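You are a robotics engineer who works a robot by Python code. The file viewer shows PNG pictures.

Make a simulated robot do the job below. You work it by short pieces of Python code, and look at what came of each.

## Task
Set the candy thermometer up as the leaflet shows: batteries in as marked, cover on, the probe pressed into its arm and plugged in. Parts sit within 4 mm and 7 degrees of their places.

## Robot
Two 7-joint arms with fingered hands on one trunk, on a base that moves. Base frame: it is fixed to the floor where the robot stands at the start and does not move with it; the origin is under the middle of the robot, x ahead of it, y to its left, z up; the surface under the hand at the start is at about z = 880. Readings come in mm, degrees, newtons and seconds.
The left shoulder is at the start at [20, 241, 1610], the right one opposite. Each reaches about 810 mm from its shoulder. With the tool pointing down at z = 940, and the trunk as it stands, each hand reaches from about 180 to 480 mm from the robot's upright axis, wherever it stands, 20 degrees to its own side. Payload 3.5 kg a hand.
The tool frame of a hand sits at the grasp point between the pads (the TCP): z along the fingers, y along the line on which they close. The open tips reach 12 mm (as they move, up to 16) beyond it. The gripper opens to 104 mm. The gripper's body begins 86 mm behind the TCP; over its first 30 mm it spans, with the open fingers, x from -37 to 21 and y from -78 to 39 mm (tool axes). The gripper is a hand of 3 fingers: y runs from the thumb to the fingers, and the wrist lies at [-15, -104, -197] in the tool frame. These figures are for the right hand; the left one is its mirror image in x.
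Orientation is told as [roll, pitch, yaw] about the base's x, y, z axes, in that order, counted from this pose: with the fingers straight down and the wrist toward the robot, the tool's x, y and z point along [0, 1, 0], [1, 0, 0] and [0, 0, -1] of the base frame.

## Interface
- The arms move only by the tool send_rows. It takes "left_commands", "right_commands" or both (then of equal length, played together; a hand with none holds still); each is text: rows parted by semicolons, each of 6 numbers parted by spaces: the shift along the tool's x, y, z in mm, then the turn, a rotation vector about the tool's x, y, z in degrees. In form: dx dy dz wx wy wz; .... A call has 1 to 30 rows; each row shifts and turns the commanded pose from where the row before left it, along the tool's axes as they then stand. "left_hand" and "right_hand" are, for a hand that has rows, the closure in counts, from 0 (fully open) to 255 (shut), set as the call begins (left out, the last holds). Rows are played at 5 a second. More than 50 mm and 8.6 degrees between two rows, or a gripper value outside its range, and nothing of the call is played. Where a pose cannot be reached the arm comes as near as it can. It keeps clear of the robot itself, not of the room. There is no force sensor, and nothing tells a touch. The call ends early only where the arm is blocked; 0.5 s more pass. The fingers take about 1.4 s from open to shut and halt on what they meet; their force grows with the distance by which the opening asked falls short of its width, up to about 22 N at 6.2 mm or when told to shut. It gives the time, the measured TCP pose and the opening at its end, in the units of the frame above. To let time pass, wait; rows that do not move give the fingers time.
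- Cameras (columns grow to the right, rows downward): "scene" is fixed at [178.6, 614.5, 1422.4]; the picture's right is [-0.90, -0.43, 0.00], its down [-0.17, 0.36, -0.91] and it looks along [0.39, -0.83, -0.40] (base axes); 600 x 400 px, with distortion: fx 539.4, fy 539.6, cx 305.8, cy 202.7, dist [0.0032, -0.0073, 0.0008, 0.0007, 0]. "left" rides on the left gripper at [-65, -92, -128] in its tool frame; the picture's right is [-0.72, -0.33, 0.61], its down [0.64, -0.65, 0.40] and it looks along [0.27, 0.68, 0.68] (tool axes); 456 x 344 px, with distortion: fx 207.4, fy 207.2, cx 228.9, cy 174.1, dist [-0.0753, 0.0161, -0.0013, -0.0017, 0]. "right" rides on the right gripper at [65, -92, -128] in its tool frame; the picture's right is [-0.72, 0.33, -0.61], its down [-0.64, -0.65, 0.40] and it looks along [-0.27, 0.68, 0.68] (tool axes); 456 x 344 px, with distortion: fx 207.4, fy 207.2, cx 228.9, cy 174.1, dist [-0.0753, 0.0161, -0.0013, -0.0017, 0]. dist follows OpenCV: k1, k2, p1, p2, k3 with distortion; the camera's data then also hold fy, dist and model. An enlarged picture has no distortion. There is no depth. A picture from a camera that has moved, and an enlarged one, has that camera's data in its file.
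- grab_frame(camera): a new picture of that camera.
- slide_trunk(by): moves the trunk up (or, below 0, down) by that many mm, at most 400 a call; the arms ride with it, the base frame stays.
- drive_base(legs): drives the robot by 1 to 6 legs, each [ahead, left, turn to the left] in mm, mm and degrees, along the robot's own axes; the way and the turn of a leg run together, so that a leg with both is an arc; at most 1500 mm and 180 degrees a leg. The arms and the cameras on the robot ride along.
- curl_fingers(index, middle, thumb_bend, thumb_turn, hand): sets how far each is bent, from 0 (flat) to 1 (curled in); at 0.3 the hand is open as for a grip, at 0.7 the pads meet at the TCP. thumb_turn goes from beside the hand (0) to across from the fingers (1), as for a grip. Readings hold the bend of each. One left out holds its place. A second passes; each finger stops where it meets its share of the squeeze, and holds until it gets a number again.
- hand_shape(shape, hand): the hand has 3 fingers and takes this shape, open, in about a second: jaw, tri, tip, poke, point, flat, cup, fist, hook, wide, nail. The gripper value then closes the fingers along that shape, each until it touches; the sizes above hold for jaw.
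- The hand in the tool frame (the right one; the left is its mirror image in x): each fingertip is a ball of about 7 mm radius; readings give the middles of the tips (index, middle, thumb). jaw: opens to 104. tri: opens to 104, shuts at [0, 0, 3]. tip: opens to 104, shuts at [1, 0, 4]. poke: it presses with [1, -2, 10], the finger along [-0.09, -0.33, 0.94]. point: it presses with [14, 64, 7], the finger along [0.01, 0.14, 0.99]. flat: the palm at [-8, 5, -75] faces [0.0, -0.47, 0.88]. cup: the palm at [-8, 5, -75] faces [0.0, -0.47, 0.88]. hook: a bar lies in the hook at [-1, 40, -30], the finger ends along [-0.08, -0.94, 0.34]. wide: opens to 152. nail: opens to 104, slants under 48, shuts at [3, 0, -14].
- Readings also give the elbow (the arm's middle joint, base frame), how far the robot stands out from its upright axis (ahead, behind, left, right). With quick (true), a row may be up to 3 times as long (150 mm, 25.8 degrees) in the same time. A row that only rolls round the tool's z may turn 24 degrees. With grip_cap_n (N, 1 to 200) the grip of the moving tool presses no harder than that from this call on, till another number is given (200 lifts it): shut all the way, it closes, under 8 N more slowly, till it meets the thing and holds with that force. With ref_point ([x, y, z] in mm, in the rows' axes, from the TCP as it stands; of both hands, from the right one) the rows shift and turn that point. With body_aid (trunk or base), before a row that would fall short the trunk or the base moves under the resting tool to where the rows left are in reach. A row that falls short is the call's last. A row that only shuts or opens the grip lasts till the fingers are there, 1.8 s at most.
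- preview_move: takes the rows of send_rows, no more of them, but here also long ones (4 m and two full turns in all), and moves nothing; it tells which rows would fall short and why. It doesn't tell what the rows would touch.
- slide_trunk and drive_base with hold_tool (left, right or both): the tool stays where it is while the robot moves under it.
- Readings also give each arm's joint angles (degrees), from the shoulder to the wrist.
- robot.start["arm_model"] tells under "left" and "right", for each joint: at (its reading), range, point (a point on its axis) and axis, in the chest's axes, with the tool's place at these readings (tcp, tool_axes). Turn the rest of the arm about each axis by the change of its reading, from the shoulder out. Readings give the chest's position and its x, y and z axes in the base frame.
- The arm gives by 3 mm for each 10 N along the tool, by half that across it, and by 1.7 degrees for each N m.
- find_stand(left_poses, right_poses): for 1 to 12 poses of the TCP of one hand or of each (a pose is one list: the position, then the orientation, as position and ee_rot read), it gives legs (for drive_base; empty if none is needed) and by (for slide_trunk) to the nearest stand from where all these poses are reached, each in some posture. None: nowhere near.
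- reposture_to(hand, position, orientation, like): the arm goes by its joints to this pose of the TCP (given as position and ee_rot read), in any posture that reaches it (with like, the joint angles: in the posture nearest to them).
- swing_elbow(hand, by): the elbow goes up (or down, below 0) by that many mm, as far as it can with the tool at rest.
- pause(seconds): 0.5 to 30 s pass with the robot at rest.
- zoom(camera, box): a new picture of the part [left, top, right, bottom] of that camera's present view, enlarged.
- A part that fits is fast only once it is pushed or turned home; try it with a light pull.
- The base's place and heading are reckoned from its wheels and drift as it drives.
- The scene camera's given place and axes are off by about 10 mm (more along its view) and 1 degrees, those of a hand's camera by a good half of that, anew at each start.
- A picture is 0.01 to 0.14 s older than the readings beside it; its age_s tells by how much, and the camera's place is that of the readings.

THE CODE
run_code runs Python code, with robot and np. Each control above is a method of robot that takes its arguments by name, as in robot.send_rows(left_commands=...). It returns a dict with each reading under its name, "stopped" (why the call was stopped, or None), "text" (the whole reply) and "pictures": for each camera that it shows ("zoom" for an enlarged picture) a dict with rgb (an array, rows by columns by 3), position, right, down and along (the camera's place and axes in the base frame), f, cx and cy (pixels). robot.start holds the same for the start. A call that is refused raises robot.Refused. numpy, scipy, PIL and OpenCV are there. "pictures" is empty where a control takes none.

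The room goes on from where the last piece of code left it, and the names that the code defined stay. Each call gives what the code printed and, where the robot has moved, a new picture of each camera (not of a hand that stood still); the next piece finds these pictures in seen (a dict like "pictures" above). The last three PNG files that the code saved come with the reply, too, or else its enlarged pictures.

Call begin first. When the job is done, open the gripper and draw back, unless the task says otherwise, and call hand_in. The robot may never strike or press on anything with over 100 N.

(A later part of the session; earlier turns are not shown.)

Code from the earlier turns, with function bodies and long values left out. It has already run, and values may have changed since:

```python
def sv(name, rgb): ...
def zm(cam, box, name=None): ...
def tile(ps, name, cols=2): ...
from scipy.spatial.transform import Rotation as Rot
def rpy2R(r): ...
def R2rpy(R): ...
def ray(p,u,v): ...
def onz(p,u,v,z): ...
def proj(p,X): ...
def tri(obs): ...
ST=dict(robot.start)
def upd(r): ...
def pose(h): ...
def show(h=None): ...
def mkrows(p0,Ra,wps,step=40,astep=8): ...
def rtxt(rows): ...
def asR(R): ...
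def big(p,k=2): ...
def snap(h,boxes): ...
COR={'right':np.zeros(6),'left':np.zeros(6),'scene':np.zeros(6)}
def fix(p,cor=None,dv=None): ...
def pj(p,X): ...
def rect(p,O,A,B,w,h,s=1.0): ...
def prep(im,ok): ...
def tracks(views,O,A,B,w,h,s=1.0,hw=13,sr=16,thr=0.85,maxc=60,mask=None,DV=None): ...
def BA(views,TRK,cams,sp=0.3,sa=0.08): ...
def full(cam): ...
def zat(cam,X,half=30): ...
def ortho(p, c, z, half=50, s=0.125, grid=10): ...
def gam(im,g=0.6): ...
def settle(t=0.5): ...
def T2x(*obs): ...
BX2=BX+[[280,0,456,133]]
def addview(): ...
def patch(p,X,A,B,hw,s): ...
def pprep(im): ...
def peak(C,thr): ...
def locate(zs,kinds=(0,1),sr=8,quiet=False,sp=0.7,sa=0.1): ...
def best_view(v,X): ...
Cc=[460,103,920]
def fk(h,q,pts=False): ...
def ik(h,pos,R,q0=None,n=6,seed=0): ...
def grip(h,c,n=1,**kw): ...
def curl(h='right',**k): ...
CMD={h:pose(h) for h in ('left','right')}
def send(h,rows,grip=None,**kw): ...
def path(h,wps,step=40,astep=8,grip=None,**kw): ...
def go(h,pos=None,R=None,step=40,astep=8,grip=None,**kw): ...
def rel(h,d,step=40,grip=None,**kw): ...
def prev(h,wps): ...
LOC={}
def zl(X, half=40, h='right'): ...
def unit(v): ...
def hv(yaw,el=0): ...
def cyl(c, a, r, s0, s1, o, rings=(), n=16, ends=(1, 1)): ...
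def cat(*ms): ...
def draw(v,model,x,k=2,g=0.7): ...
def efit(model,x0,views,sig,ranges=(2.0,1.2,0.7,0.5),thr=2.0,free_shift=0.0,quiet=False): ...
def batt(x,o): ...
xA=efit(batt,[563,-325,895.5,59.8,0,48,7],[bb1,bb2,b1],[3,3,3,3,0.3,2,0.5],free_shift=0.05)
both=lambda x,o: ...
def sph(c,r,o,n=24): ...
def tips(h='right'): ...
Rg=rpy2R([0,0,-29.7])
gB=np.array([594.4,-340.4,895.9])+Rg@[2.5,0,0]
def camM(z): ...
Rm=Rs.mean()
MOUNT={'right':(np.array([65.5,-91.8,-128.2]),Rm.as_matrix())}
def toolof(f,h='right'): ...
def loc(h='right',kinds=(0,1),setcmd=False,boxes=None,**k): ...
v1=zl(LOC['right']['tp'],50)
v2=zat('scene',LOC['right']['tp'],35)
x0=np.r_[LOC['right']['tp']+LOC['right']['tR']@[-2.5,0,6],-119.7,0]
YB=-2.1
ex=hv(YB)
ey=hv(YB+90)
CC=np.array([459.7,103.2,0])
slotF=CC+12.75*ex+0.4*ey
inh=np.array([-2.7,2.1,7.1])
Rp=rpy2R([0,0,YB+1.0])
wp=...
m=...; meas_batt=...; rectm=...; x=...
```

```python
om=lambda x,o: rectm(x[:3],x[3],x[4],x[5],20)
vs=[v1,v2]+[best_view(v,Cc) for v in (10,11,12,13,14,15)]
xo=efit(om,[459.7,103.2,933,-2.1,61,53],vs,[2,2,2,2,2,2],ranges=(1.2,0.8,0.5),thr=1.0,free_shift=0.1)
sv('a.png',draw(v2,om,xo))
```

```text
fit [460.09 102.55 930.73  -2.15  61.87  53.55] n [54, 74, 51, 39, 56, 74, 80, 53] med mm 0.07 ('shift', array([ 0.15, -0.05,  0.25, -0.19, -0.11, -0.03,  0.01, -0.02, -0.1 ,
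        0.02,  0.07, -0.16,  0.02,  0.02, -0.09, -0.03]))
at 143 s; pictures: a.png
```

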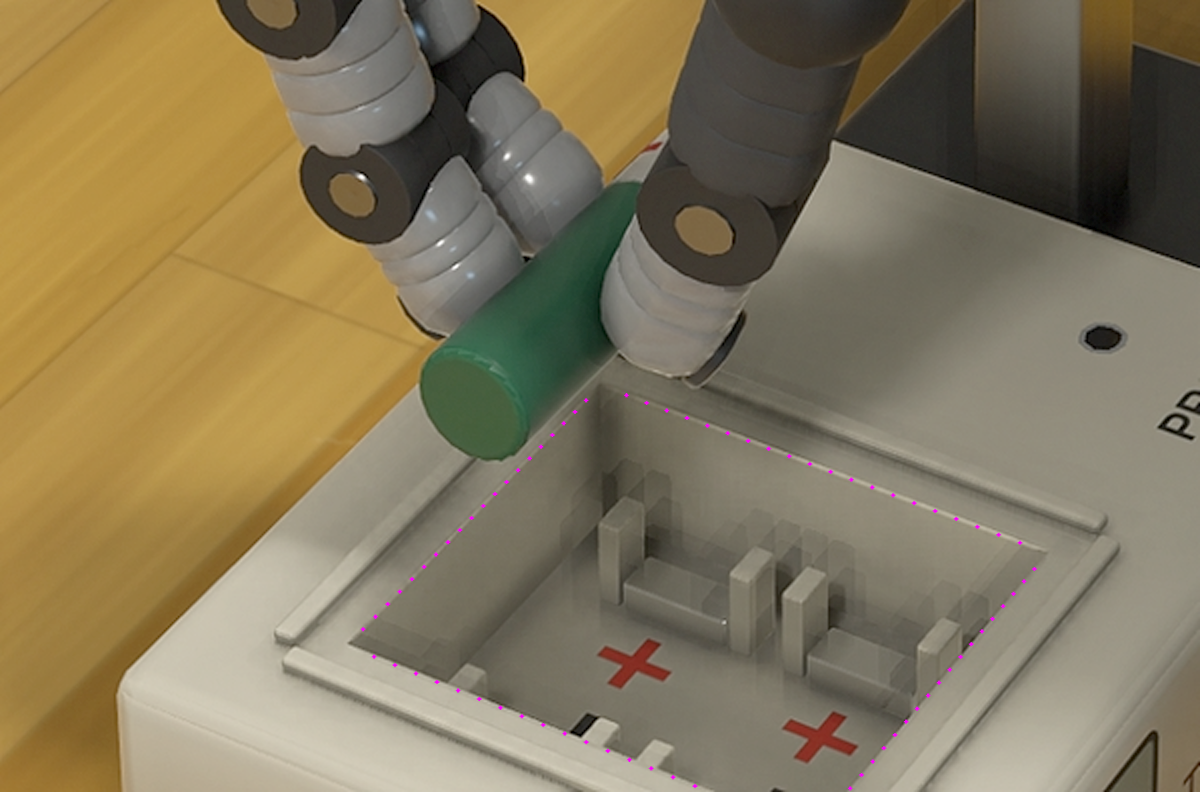

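```python
def clips(x,o):
    c=np.array(x[:3]); e1,e2=hv(x[3]),hv(x[3]+90)
    return cat(*[rectm(c+(a*x[4]+b*x[5])*e1+d*x[6]*e2,x[3],x[7],x[8],3) for a in(1,-1) for b in(1,-1) for d in(1,-1)])
xc=efit(clips,[460.1,102.8,923,-2.15,12.75,9.1,17,3,5.7],vs,[2,2,2,1,1,1,1,.5,.5],ranges=(1.2,0.8,0.5),thr=1.0,free_shift=0.1)
sv('a.png',draw(v2,clips,xc)); sv('b.png',draw(v1,clips,xc))
print(T2x((v1,312,453),(v2,634,663)),T2x((v1,223,630),(v2,819,737)),T2x((v1,385,475),(v2,685,587)))
```

```text
fit [459.98 102.72 922.36  -2.16  12.8    9.13  16.99   2.87   5.88] n [79, 72, 84, 56, 84, 95, 96, 84] med mm 0.05 ('shift', array([ 0.06,  0.02, -0.01,  0.22,  0.02,  0.01,  0.04, -0.09, -0.05,
        0.02, -0.04,  0.02, -0.02, -0.09,  0.01, -0.  ]))
(array([473.4,  95.5, 910.8]), [0.02, 0.02]) (array([447.9,  96.4, 910.6]), [0.02, 0.02]) (array([473.2,  86. , 915.6]), [1.31, 1.31])
at 143 s; pictures: a.png, b.png
```

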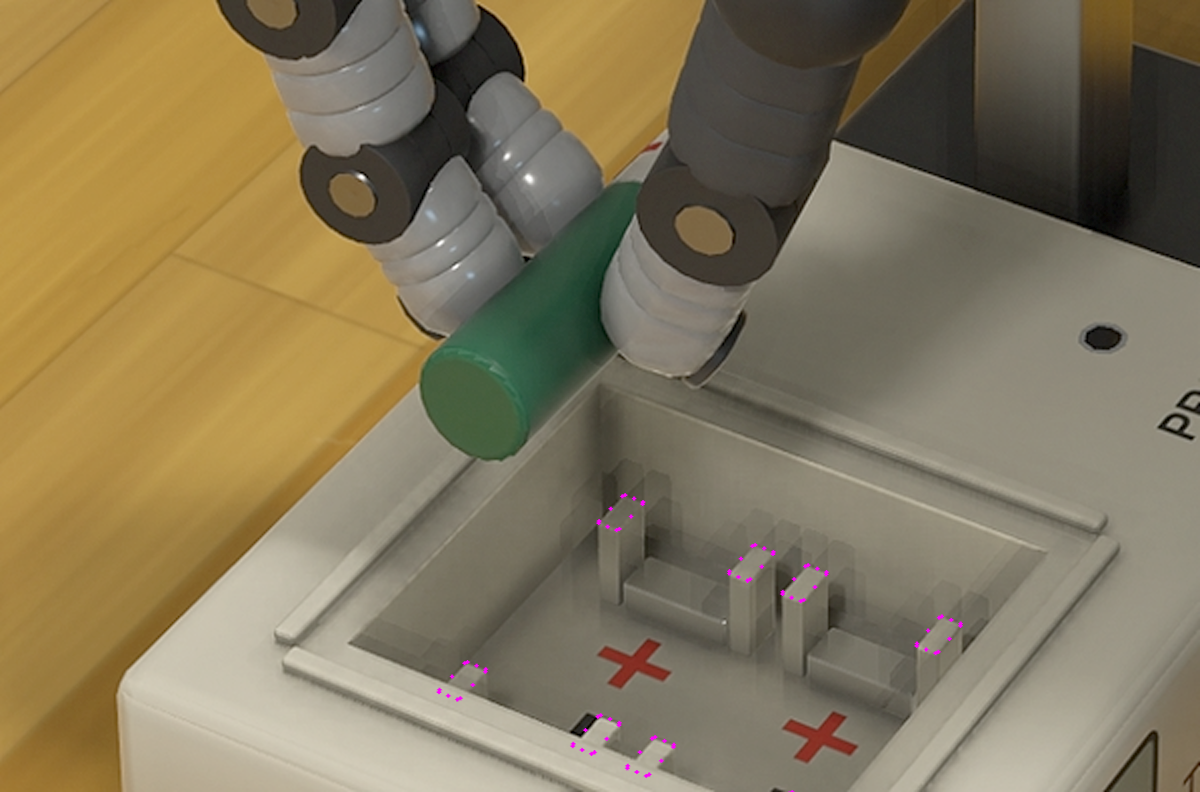

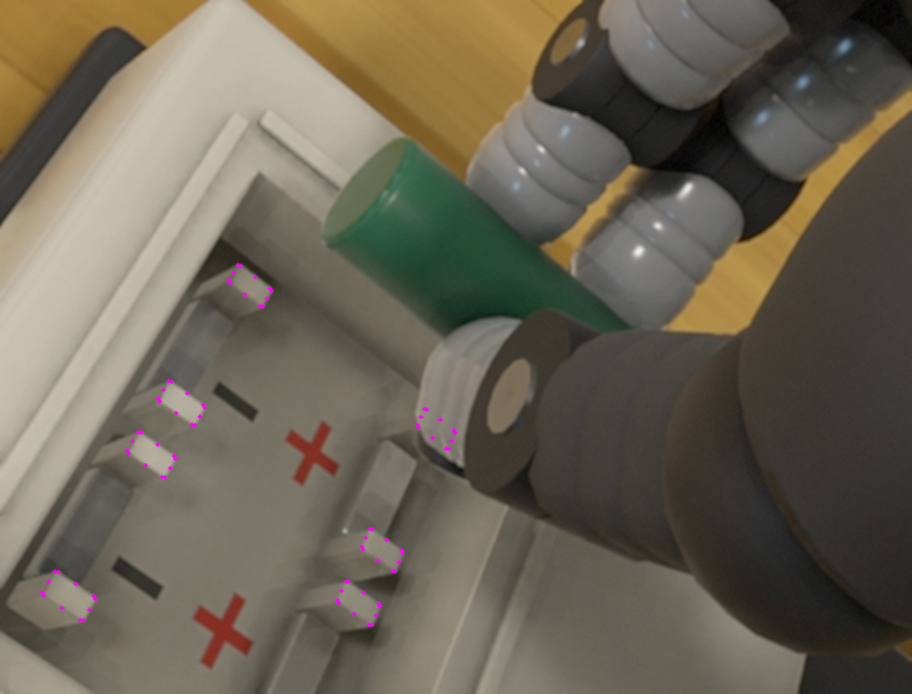

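```python
YB=-2.15; ex=hv(YB); ey=hv(YB+90); CC=np.array([460.0,102.7,0]); ZT=930.7
slotF=CC+12.8*ex+0.4*ey; slotN=CC-12.8*ex+0.4*ey
opening=lambda: rectm(CC+[0,0,ZT],YB,62,53.5)
def shift_obj(c,c_new,dR=np.eye(3),h='right',step=8,astep=4):
    # move the commanded pose so that the held point c goes to c_new with turn dR
    p,R=CMD[h]; tp=LOC[h]['tp']; new=np.array(c_new,float)+dR@(tp-c)
    return go(h,p+(new-tp),dR@R,step=step,astep=astep)
def Rz(a): return Rot.from_euler('z',a,degrees=True).as_matrix()
shift_obj(x[:3],slotF+[0,0,943],Rz(YB-90-x[3])); settle(); loc(kinds=(0,1,2)); x=meas_batt()
print('err',x[:3]-slotF)
shift_obj(x[:3],slotF-0.3*ex+[0,0,934],Rz(YB-90-x[3]),step=4); settle(); loc(kinds=(0,1,2)); x=meas_batt()
print('err',x[:3]-slotF)
m=lambda _,o: cat(batt(x,o),opening()); sv('a.png',draw(v1,m,0)); sv('b.png',draw(v2,m,0))
```

```text
loc [470.81 104.29 948.94] [ 0.09  0.03 -0.23] dv [ 0.55  0.55 -0.42] true-cmd [0.9  0.28 0.21] [ 0.09  0.03 -0.25]
fit [472.7  101.76 942.08 -90.38  -2.84] n [35, 45] med mm 0.14 ('shift', array([ 0.02, -0.07,  0.07,  0.03]))
in hand [-2.53  1.9   6.86] [-1.   -0.    0.05]
err [ -0.1   -0.86 942.08]
loc [470.93 104.23 941.48] [ 0.1   0.02 -1.74] dv [-0.01  0.28  0.54] true-cmd [ 1.13 -0.7   0.83] [0.1  0.02 0.02]
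fit [473.12 101.52 934.23 -91.66  -3.38] n [34, 44] med mm 0.11 ('shift', array([ 0.  , -0.03,  0.03,  0.01]))
in hand [-2.66  2.28  7.25] [-1.    0.    0.06]
err [  0.31  -1.1  934.23]
at 147 s; pictures: scene, right, a.png, b.png
```

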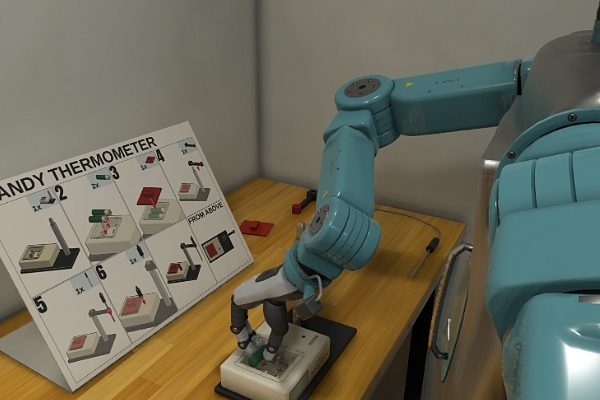

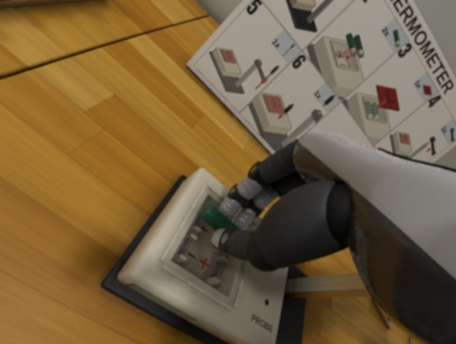

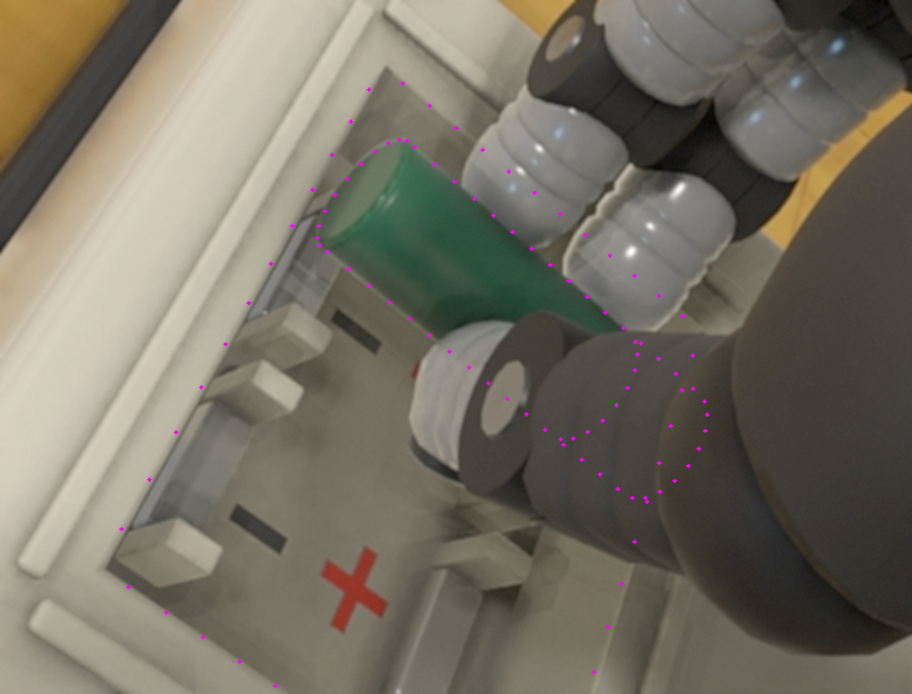

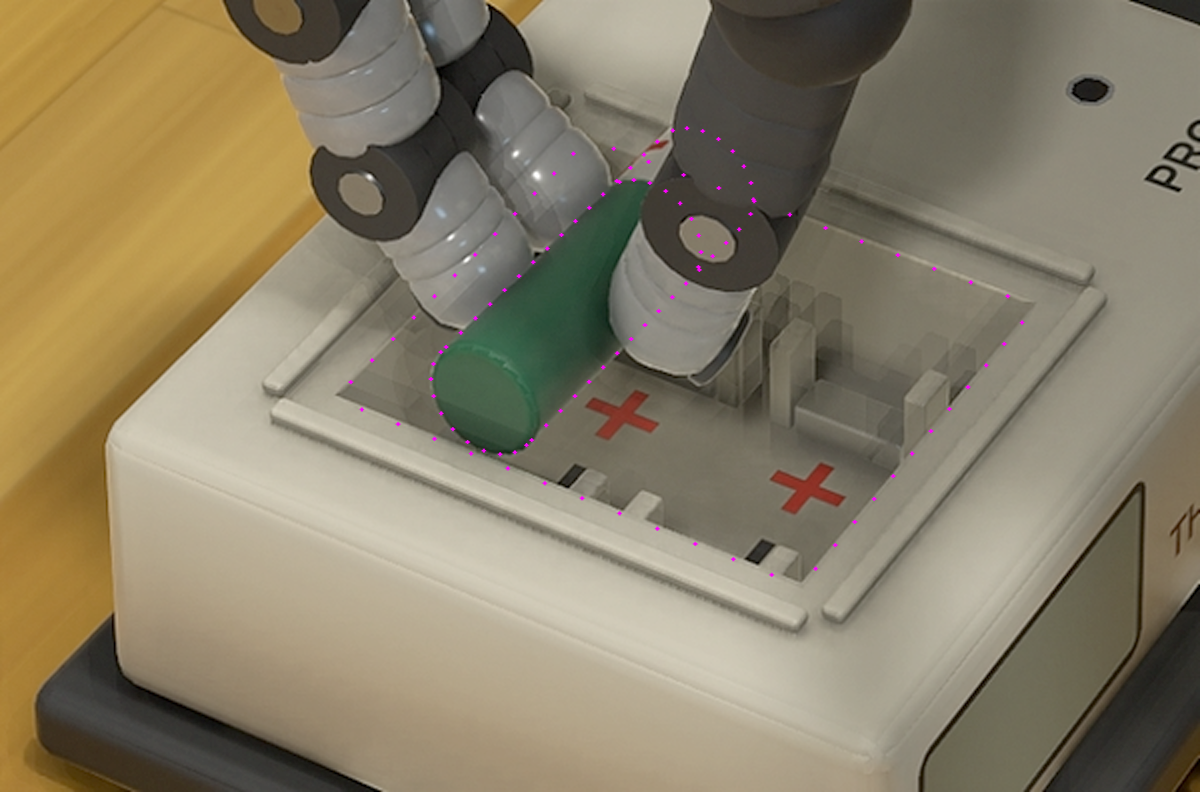

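```python
def meas_batt(yaw=YB-90,el=0,sel=0.3):
    global v1,v2
    tp,tR=LOC['right']['tp'],LOC['right']['tR']
    v1=zl(tp+[0,0,-15],60); v2=zat('scene',tp+[0,0,-20],50)
    x=efit(batt,np.r_[tp+tR@inh,yaw,el],[v1,v2],[3,3,3,5,sel],ranges=(2,1.2,0.7,0.5),free_shift=0.05)
    print('in hand',tR.T@(x[:3]-tp),tR.T@hv(x[3],x[4])); return x
x=meas_batt()
shift_obj(x[:3],slotF-0.4*ex+[0,0,933],Rz(YB-90-x[3]),step=4); settle(); loc(kinds=(0,1,2)); x=meas_batt()
print('err',x[:3]-slotF,ST['right_fingertips'])
m=lambda _,o: cat(batt(x,o),opening()); sv('a.png',draw(v1,m,0)); sv('b.png',draw(v2,m,0))
```

```text
fit [473.09 101.68 934.33 -91.48  -3.5 ] n [32, 44] med mm 0.11 ('shift', array([-0.01, -0.03,  0.04, -0.  ]))
in hand [-2.5   2.24  7.15] [-1.    0.    0.06]
loc [470.19 105.6  939.66] [ 0.1   0.   -2.49] dv [0.12 1.9  0.79] true-cmd [ 1.05 -0.32  0.33] [ 0.1  -0.   -0.06]
fit [472.16 103.01 932.64 -92.93  -2.82] n [36, 40] med mm 0.09 ('shift', array([ 0.  , -0.05,  0.07,  0.01]))
in hand [-2.51  2.08  7.01] [-1.   -0.01  0.05]
err [ -0.64   0.39 932.64] [[5.3, 11.7, 2.8], [-11.1, 11.9, 4.3], [-0.3, -11.6, 2.9]]
at 149 s; pictures: scene, a.png, b.png
```

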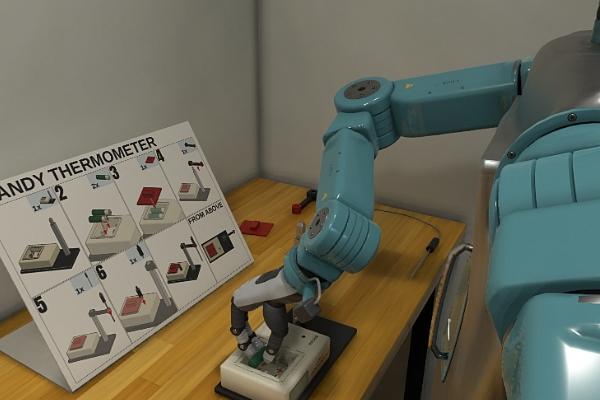

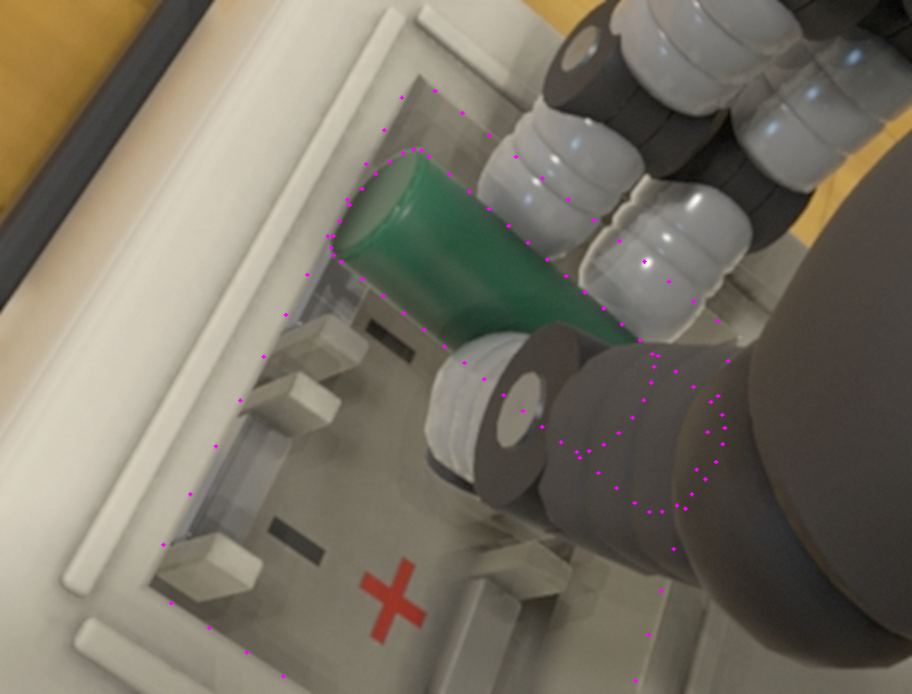

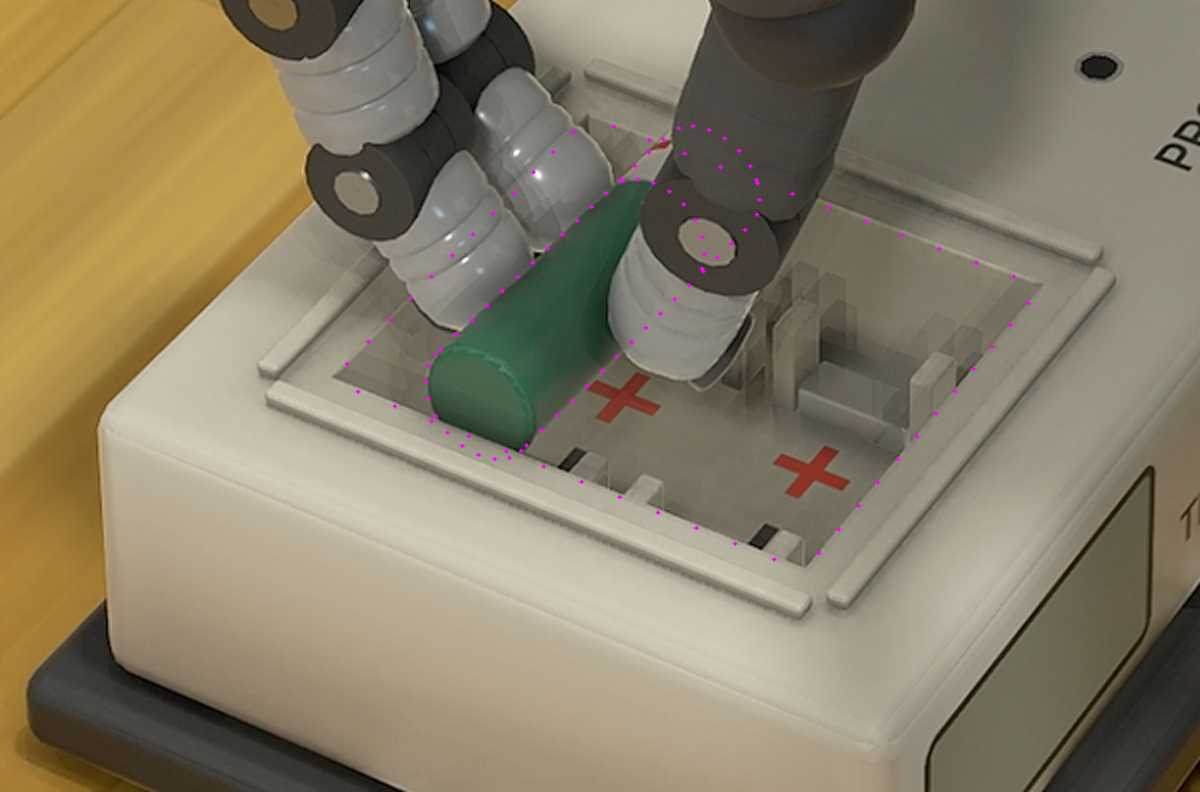

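```python
grip('right',211); settle()
rel('right',[0,0,12],step=6); rel('right',[0,0,30],step=15); settle(); loc(kinds=(0,1))
v1=zl(CC+[0,0,922],55); v2=zat('scene',CC+[0,0,925],45)
x=efit(batt,np.r_[slotF+[0,0,922],YB-90,0],[v1,v2],[3,3,3,5,3],ranges=(3,2,1.2,0.7,0.5),free_shift=0.05); print(x[:3]-slotF)
m=lambda _,o: cat(batt(x,o),opening()); sv('a.png',draw(v1,m,0)); sv('b.png',draw(v2,m,0))
```

```text
211 16.3 [[6.1, 15.9, 3.7], [-10.7, 15.6, 3.3], [-0.3, -18.4, 3.2]] [0.63, 0.63, 0.64, 1.0]
loc [469.17 105.29 982.68] [ 0.07  0.03 -2.56] dv [-0.14 -0.35  0.61] true-cmd [ 0.02 -0.62  1.35] [ 0.07  0.03 -0.13]
fit [473.07 102.75 926.34 -83.72  -6.03] n [51, 45] med mm 0.17 ('shift', array([ 0.  ,  0.02, -0.02,  0.  ]))
[  0.27   0.13 926.34]
at 161 s; pictures: scene, right, a.png, b.png
```

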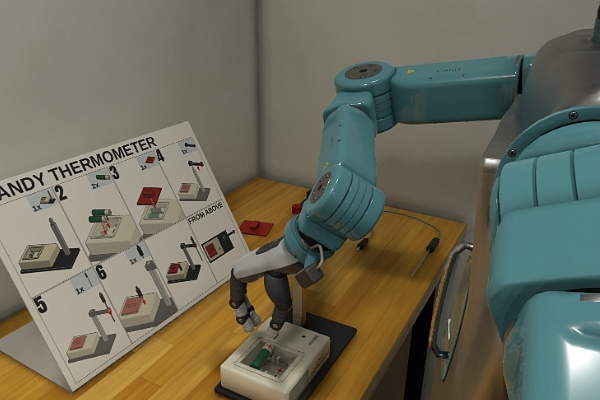

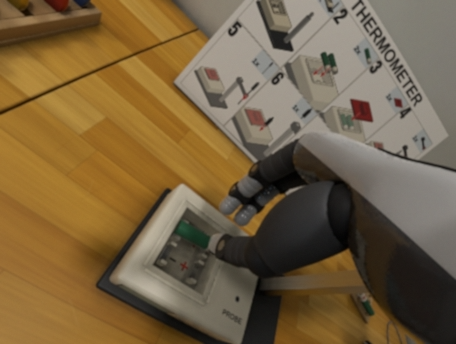

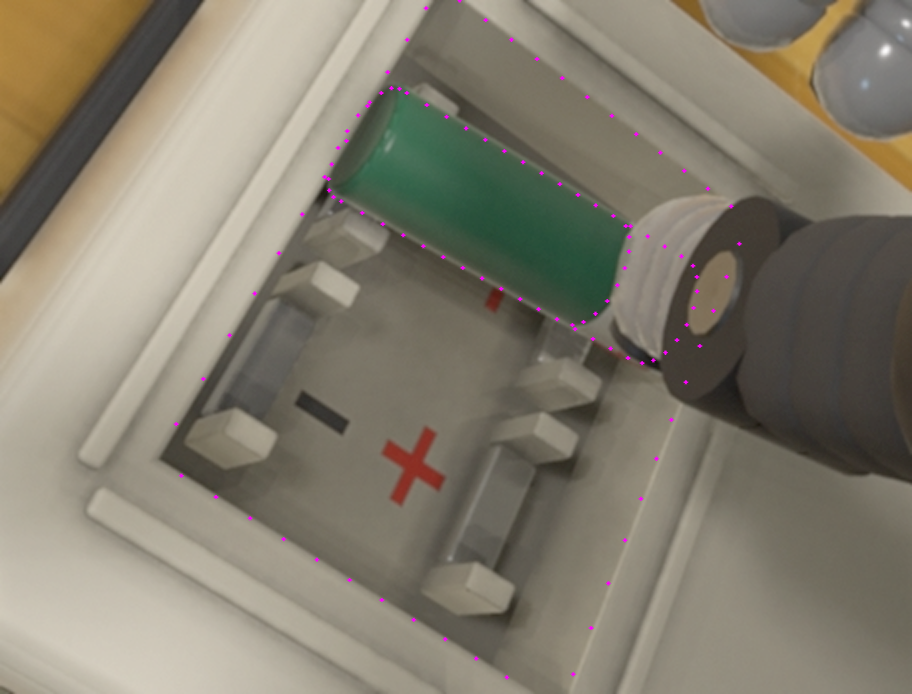

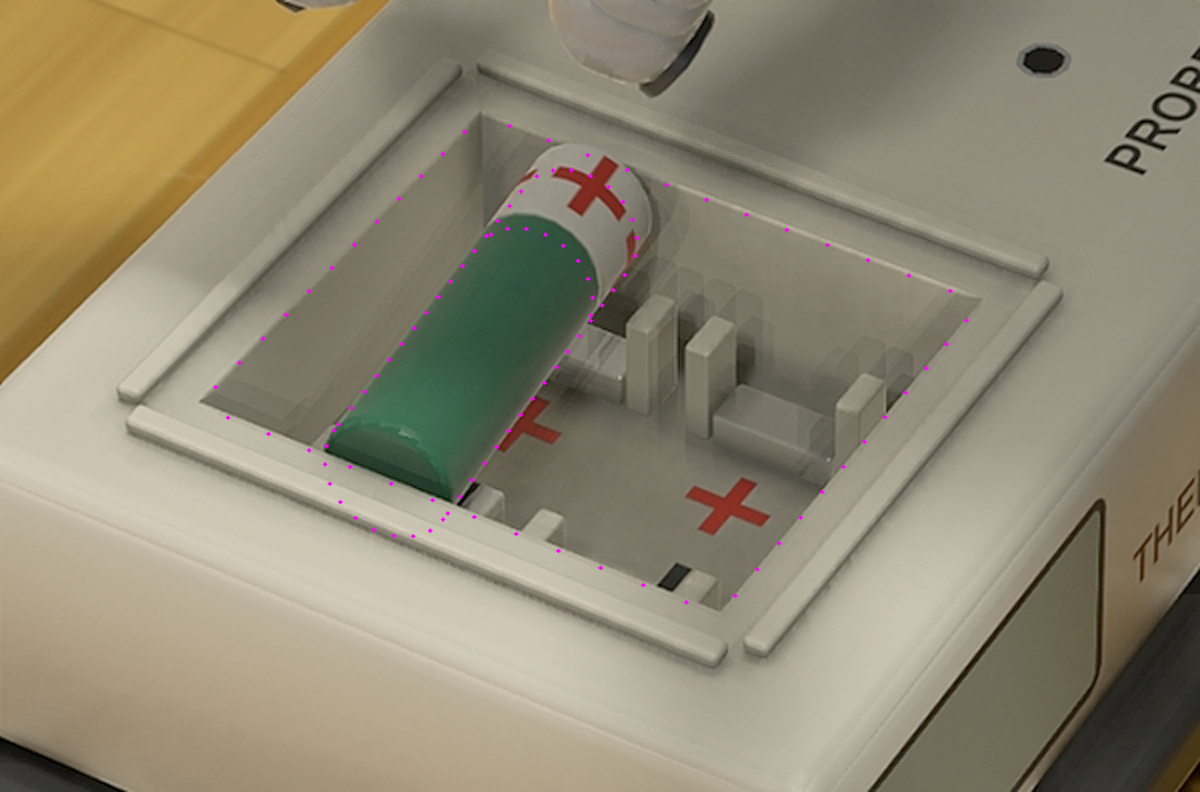

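```python
va=v1
go('right',[500,85,1000],[0,0,10],step=20); settle(); loc()
vb=zl(CC+[0,0,922],60); v2=zat('scene',CC+[0,0,925],45)
for y0,e0,z0 in [(-92,0,926),(-88,0,927),(-86,3,927)]:
    x=efit(batt,np.r_[slotF+[0,0,z0],y0,e0],[va,vb,v2],[3,3,3,5,5],ranges=(3,2,1.2,0.7,0.5),free_shift=0.05); print(x[:3]-slotF)
m=lambda _,o: cat(batt(x,o),opening()); sv('a.png',draw(vb,m,0)); sv('b.png',draw(v2,m,0))
```

```text
loc [ 500.76   85.36 1000.63] [-0.09 -0.02  9.86] dv [-0.06  0.65 -0.7 ] true-cmd [0.76 0.36 0.63] [-0.09 -0.04 -0.14]
fit [472.33 103.11 928.07 -87.54   4.28] n [48, 58, 57] med mm 0.13 ('shift', array([-0.01,  0.01, -0.01, -0.05,  0.12, -0.02]))
[ -0.47   0.49 928.07]
fit [472.35 103.09 928.02 -87.66   4.52] n [49, 58, 57] med mm 0.12 ('shift', array([-0.01,  0.  , -0.01, -0.04,  0.09, -0.02]))
[ -0.46   0.47 928.02]
fit [472.33 103.1  928.08 -87.53   4.28] n [48, 58, 57] med mm 0.13 ('shift', array([-0.01,  0.01, -0.01, -0.05,  0.12, -0.02]))
[ -0.48   0.48 928.08]
at 168 s; pictures: scene, right, a.png, b.png
```

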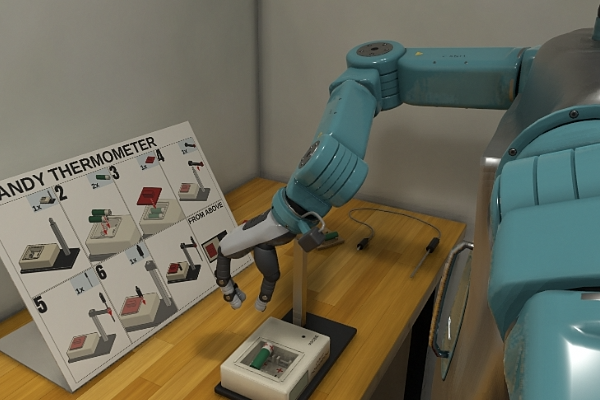

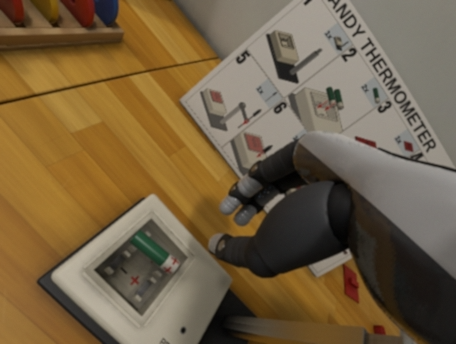

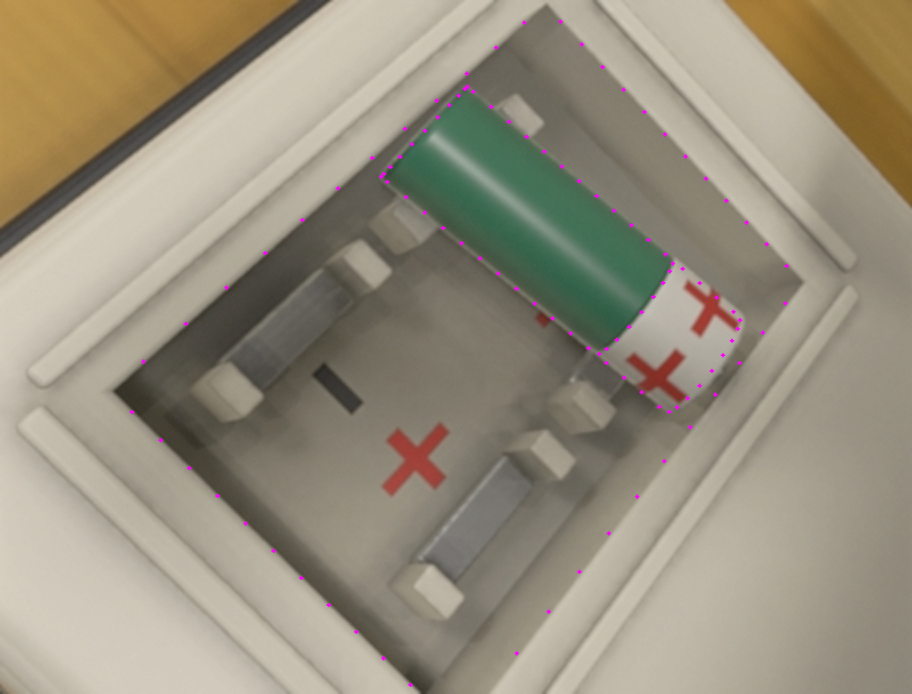

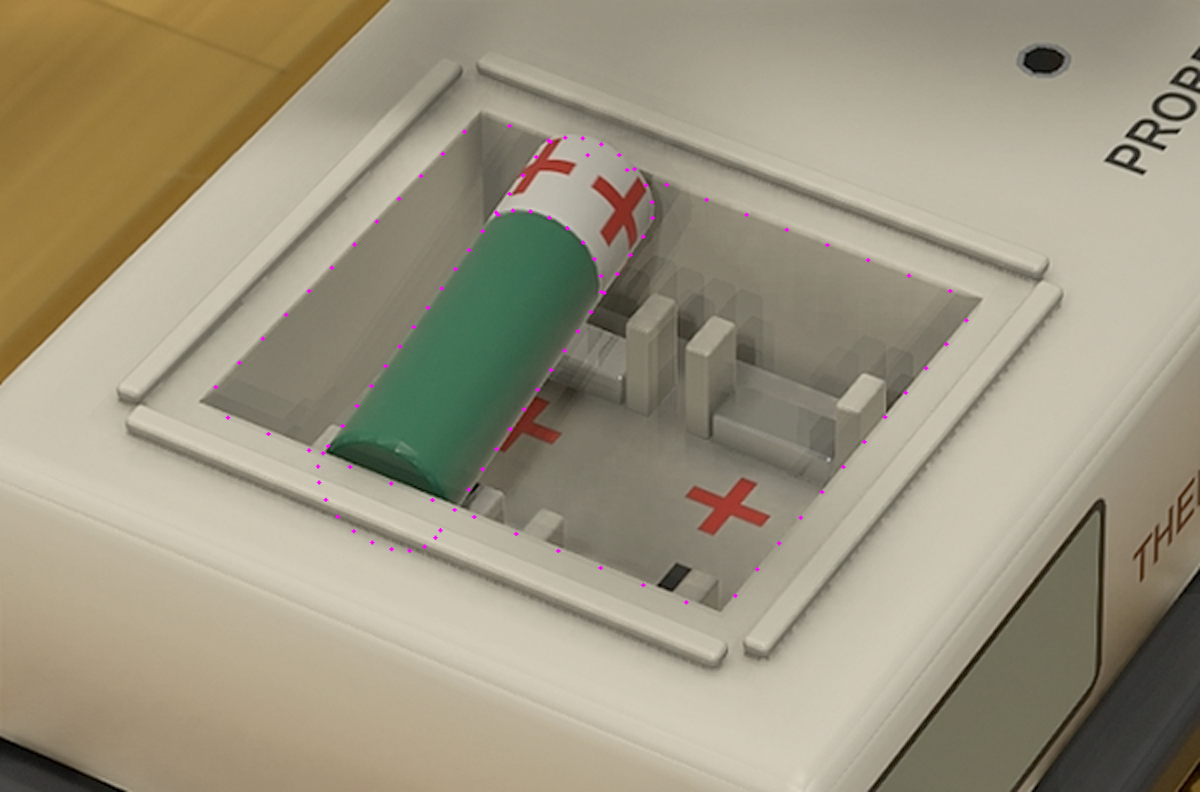

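```python
grip('right',255,grip_cap_n=200); print(ST['right_fingertips'])
Rb=rpy2R([0,0,YB])
def press_pt(slot): return slot-0.4*ey+2.5*ey-1.0*ex
go('right',press_pt(slotF)+[0,0,960],Rb,step=15); settle(); loc(setcmd=True)
go('right',press_pt(slotF)+[0,0,948],Rb,step=6); settle(); loc()
ims=[zat('scene',CC+[0,0,930],40)]
for z in (943,939,936):
    go('right',press_pt(slotF)+[0,0,z],Rb,step=2); settle(); loc(); print(ST['right_fingertips'])
    ims.append(zat('scene',CC+[0,0,930],40))
seat=lambda s:(lambda _,o: batt(np.r_[s+[0,0,921.8],YB-90,0],o))
tile([draw(v,seat(slotF),0,k=1) for v in ims],'a.png')
v1=zl(CC+[0,0,925],60); sv('b.png',draw(v1,seat(slotF),0))
```

```text
255 0.0 [[5.0, 3.2, 3.5], [-11.2, 3.1, 2.1], [-1.0, -2.7, 2.4]] [0.7, 0.71, 0.7, 1.0]
[[5.0, 3.2, 3.5], [-11.2, 3.1, 2.1], [-1.0, -2.7, 2.4]]
loc [472.19 104.24 960.94] [-0.01  0.07 -2.42] dv [0.7  0.26 1.15] true-cmd [ 0.3  -0.51  0.94] [-0.    0.07 -0.27]
loc [472.15 104.8  948.16] [ 0.05 -0.2  -2.13] dv [-0.8   1.37 -0.31] true-cmd [0.26 0.05 0.16] [ 0.04 -0.21  0.02]
loc [472.55 104.57 943.62] [ 0.01 -0.27 -2.12] dv [-0.45  0.3   0.41] true-cmd [ 0.66 -0.18  0.62] [ 0.   -0.27  0.03]
[[7.6, 2.9, 3.9], [-10.1, 2.9, 2.7], [-0.6, -0.7, 1.4]]
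loc [471.99 105.47 941.79] [ 0.17 -0.26 -2.07] dv [-0.58  0.39 -1.33] true-cmd [0.1  0.71 2.79] [ 0.16 -0.27  0.08]
[[6.2, 2.8, 4.0], [-10.8, 1.4, 1.6], [-1.5, -3.2, 1.6]]
loc [471.79 105.78 937.85] [ 0.13 -0.27 -2.09] dv [-0.18  0.51 -0.13] true-cmd [-0.1   1.02  1.85] [ 0.12 -0.28  0.06]
[[6.2, 2.8, 4.0], [-10.8, 1.4, 1.6], [-1.5, -3.2, 1.6]]
at 179 s; pictures: scene, right, a.png, b.png
```

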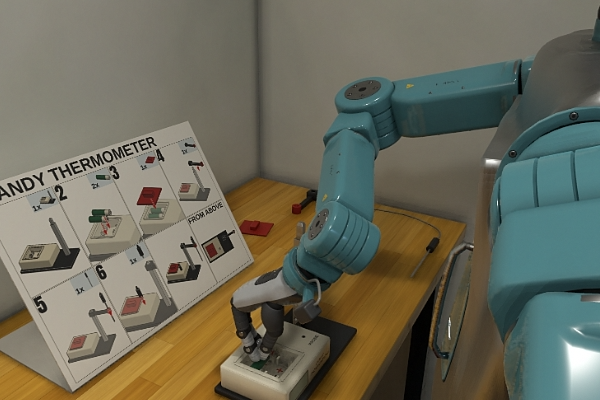

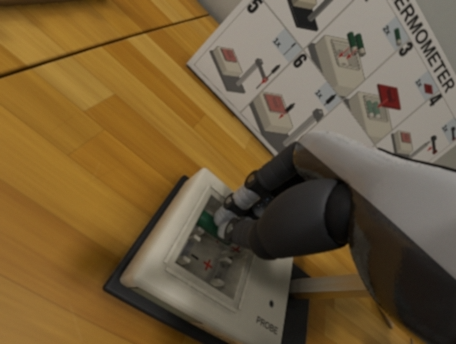

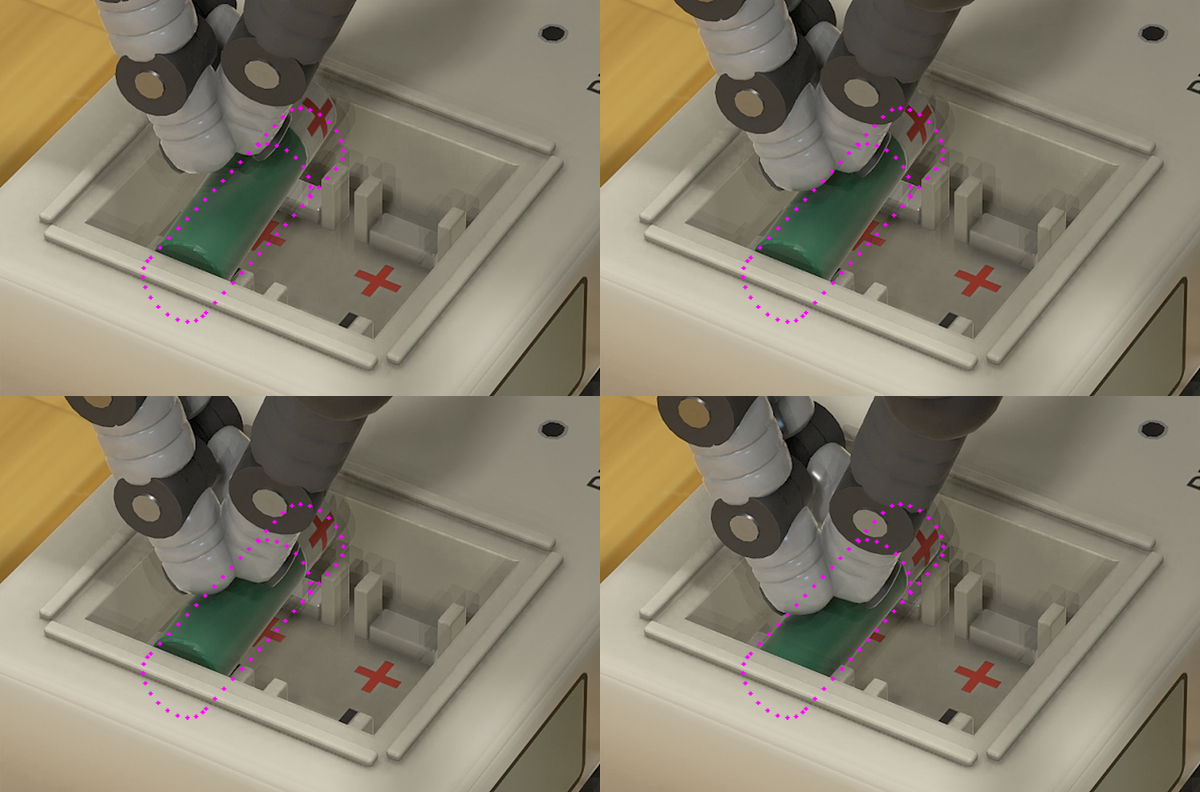

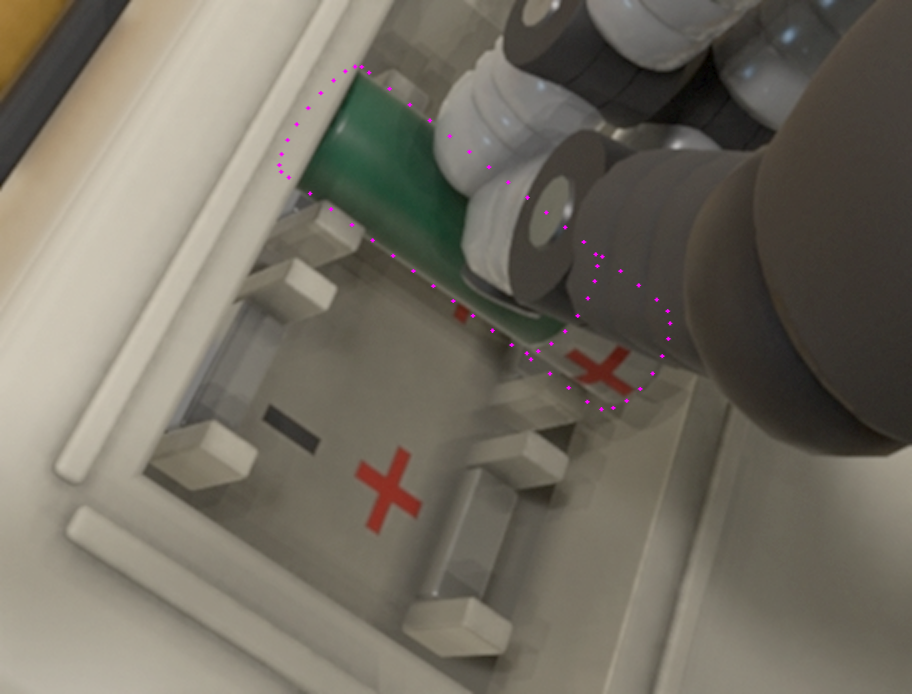

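```python
for z in (933.5,931.5):
    go('right',press_pt(slotF)+[0,0,z],Rb,step=2); settle(); loc(); print(ST['right_fingertips'])
go('right',press_pt(slotF)+[0,0,960],Rb,step=8); go('right',[500,85,1000],[0,0,10],step=20); settle(); loc()
vb=zl(CC+[0,0,922],60); v2=zat('scene',CC+[0,0,925],45)
x=efit(batt,np.r_[slotF+[0,0,922],YB-90,0],[vb,v2],[3,3,3,5,5],ranges=(3,2,1.2,0.7,0.5),free_shift=0.05); print(x[:3]-slotF)
m=lambda _,o: cat(batt(x,o),opening()); sv('a.png',draw(vb,m,0)); sv('b.png',draw(v2,m,0))
```

```text
loc [472.47 105.52 936.85] [ 0.18 -0.41 -2.09] dv [-0.12  0.27  0.61] true-cmd [0.58 0.76 3.35] [ 0.17 -0.42  0.06]
[[6.2, 2.8, 4.0], [-10.8, 1.4, 1.6], [-1.5, -3.2, 1.6]]
off by [ 1.01 -1.26  5.4 ] 0.4
loc [472.53 105.57 936.73] [ 0.12 -0.44 -2.1 ] dv [-0.19  0.18  0.56] true-cmd [0.65 0.81 5.23] [ 0.1  -0.44  0.05]
[[6.2, 2.8, 4.0], [-10.7, 1.7, 1.5], [-2.4, -3.1, 2.1]]
loc [499.55  84.73 998.99] [-0.07 -0.31  9.87] dv [-0.42 -0.34  0.62] true-cmd [-0.45 -0.27 -1.01] [-0.02 -0.31 -0.13]
fit [472.99 102.97 921.34 -91.92   2.08] n [59, 47] med mm 0.13 ('shift', array([ 0.  , -0.03,  0.04,  0.  ]))
[  0.18   0.36 921.34]
at 186 s; pictures: scene, right, a.png, b.png
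```

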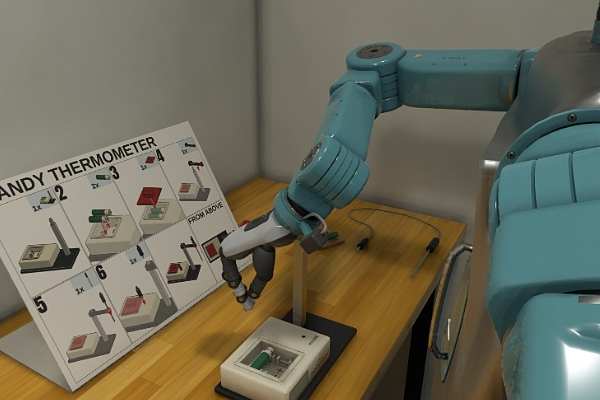

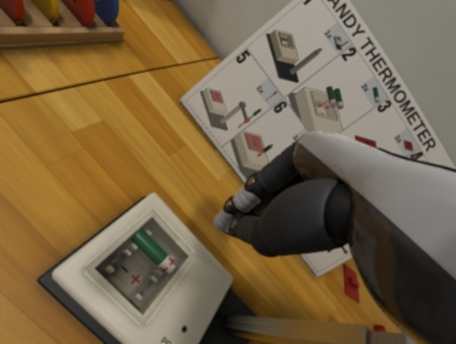

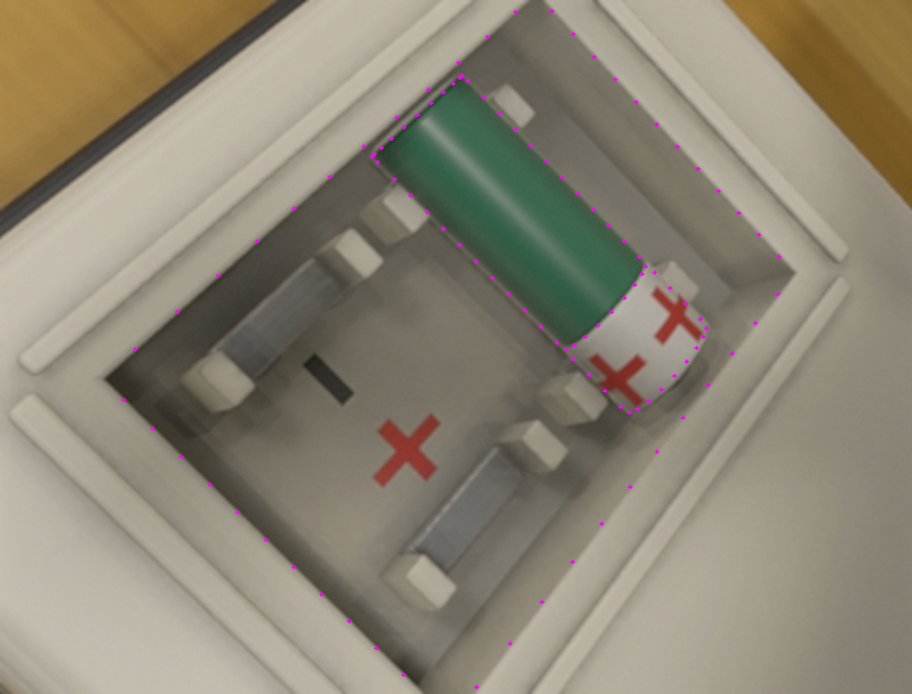

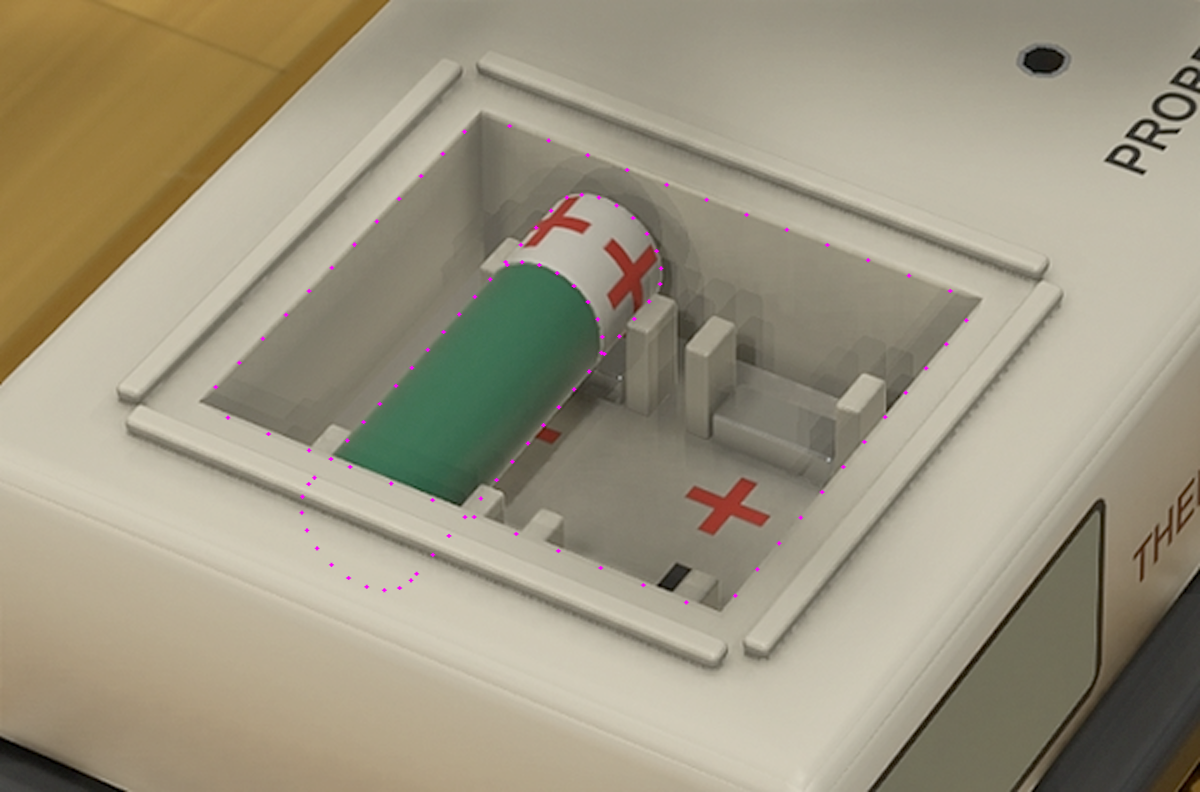

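```python
grip('right',195)
path('right',[([500,85,1135],[0,0,10]),([500,-130,1135],[0,0,20]),([510,-250,1040],[0,0,40])],step=30); show('right')
RA=rpy2R([0,0,150.3]); gA=np.array([562.0,-324.4,895.8])+RA@[2.5,0,0]
wp=[([510,-260,1000],[0,0,95]),([520,-280,980],[0,0,150.3]),(gA+[0,0,40],RA),(gA+[0,0,5],RA)]
p,R=CMD['right']; r=robot.preview_move(right_commands=rtxt(mkrows(p,R,[(a,asR(b)) for a,b in wp],40,8))); print(r['text'])
```

```text
195 23.1 [[5.9, 19.3, 4.0], [-11.3, 18.5, 3.9], [0.0, -19.9, 2.8]] [0.61, 0.61, 0.62, 1.0]
right [509.8, -251.4, 1037.5] [-0.1, 0.0, 40.1] w 23.0 q [87.8, 81.7, -94.4, 120.9, 84.0, -44.4, -0.4] el [211.8, -485.7, 1278.3]
every row is in reach
right fingertips at the last pose, as now bent (base frame): [[542.0, -323.0, 896.0], [551.0, -308.0, 896.0], [579.0, -337.0, 897.0]]
at 191 s; pictures: scene, right
```

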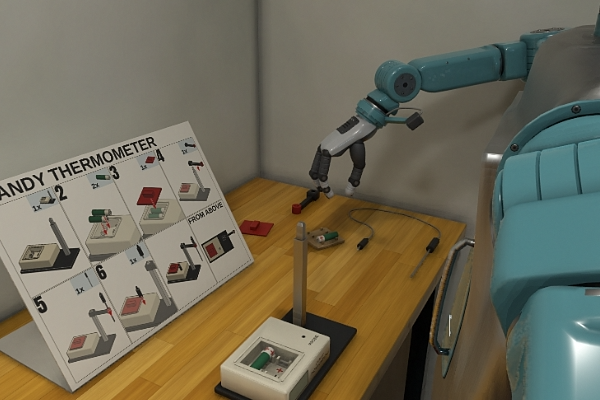

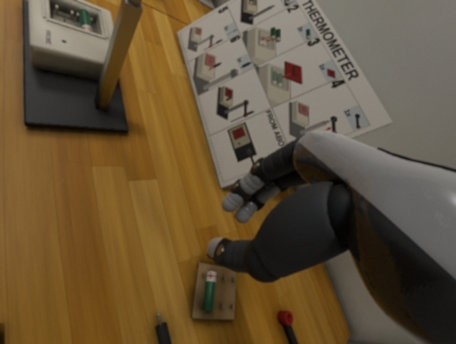

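```python
path('right',wp[:2],step=30,astep=6); show('right'); settle(); loc()
pv1=zl([500,-350,890],110)
go('right',gA+[0,0,35],RA,step=15); settle(); loc(); show('right')
v1=zl(gA+[0,0,10],55); v2=zat('scene',gA+[0,0,10],40)
m=lambda _,o: cat(tips()(0,o),batt(xA[:5],o)); sv('a.png',draw(v1,m,0)); sv('b.png',draw(v2,m,0))
```

```text
right [519.3, -277.8, 979.0] [-0.3, -0.2, 150.5] w 23.0 q [82.3, 48.0, -93.1, 69.5, 115.7, -99.8, -129.3] el [357.8, -394.7, 1244.5]
loc [ 521.93 -278.74  977.91] [ -0.35  -0.03 150.28] dv [ 0.35 -0.43 -0.37] true-cmd [ 1.93  1.26 -2.09] [ 0.32 -0.15 -0.02]
loc [ 563.47 -325.81  929.73] [ -0.32  -0.03 150.3 ] dv [ 0.67  0.44 -0.39] true-cmd [ 2.71  0.76 -1.07] [ 0.3  -0.13  0.  ]
right [562.1, -326.6, 930.2] [-0.3, 0.0, 150.2] w 23.0 q [77.6, 33.4, -93.8, 32.1, 111.1, -104.5, -152.3] el [397.3, -330.0, 1211.4]
at 200 s; pictures: scene, right, a.png, b.png
```

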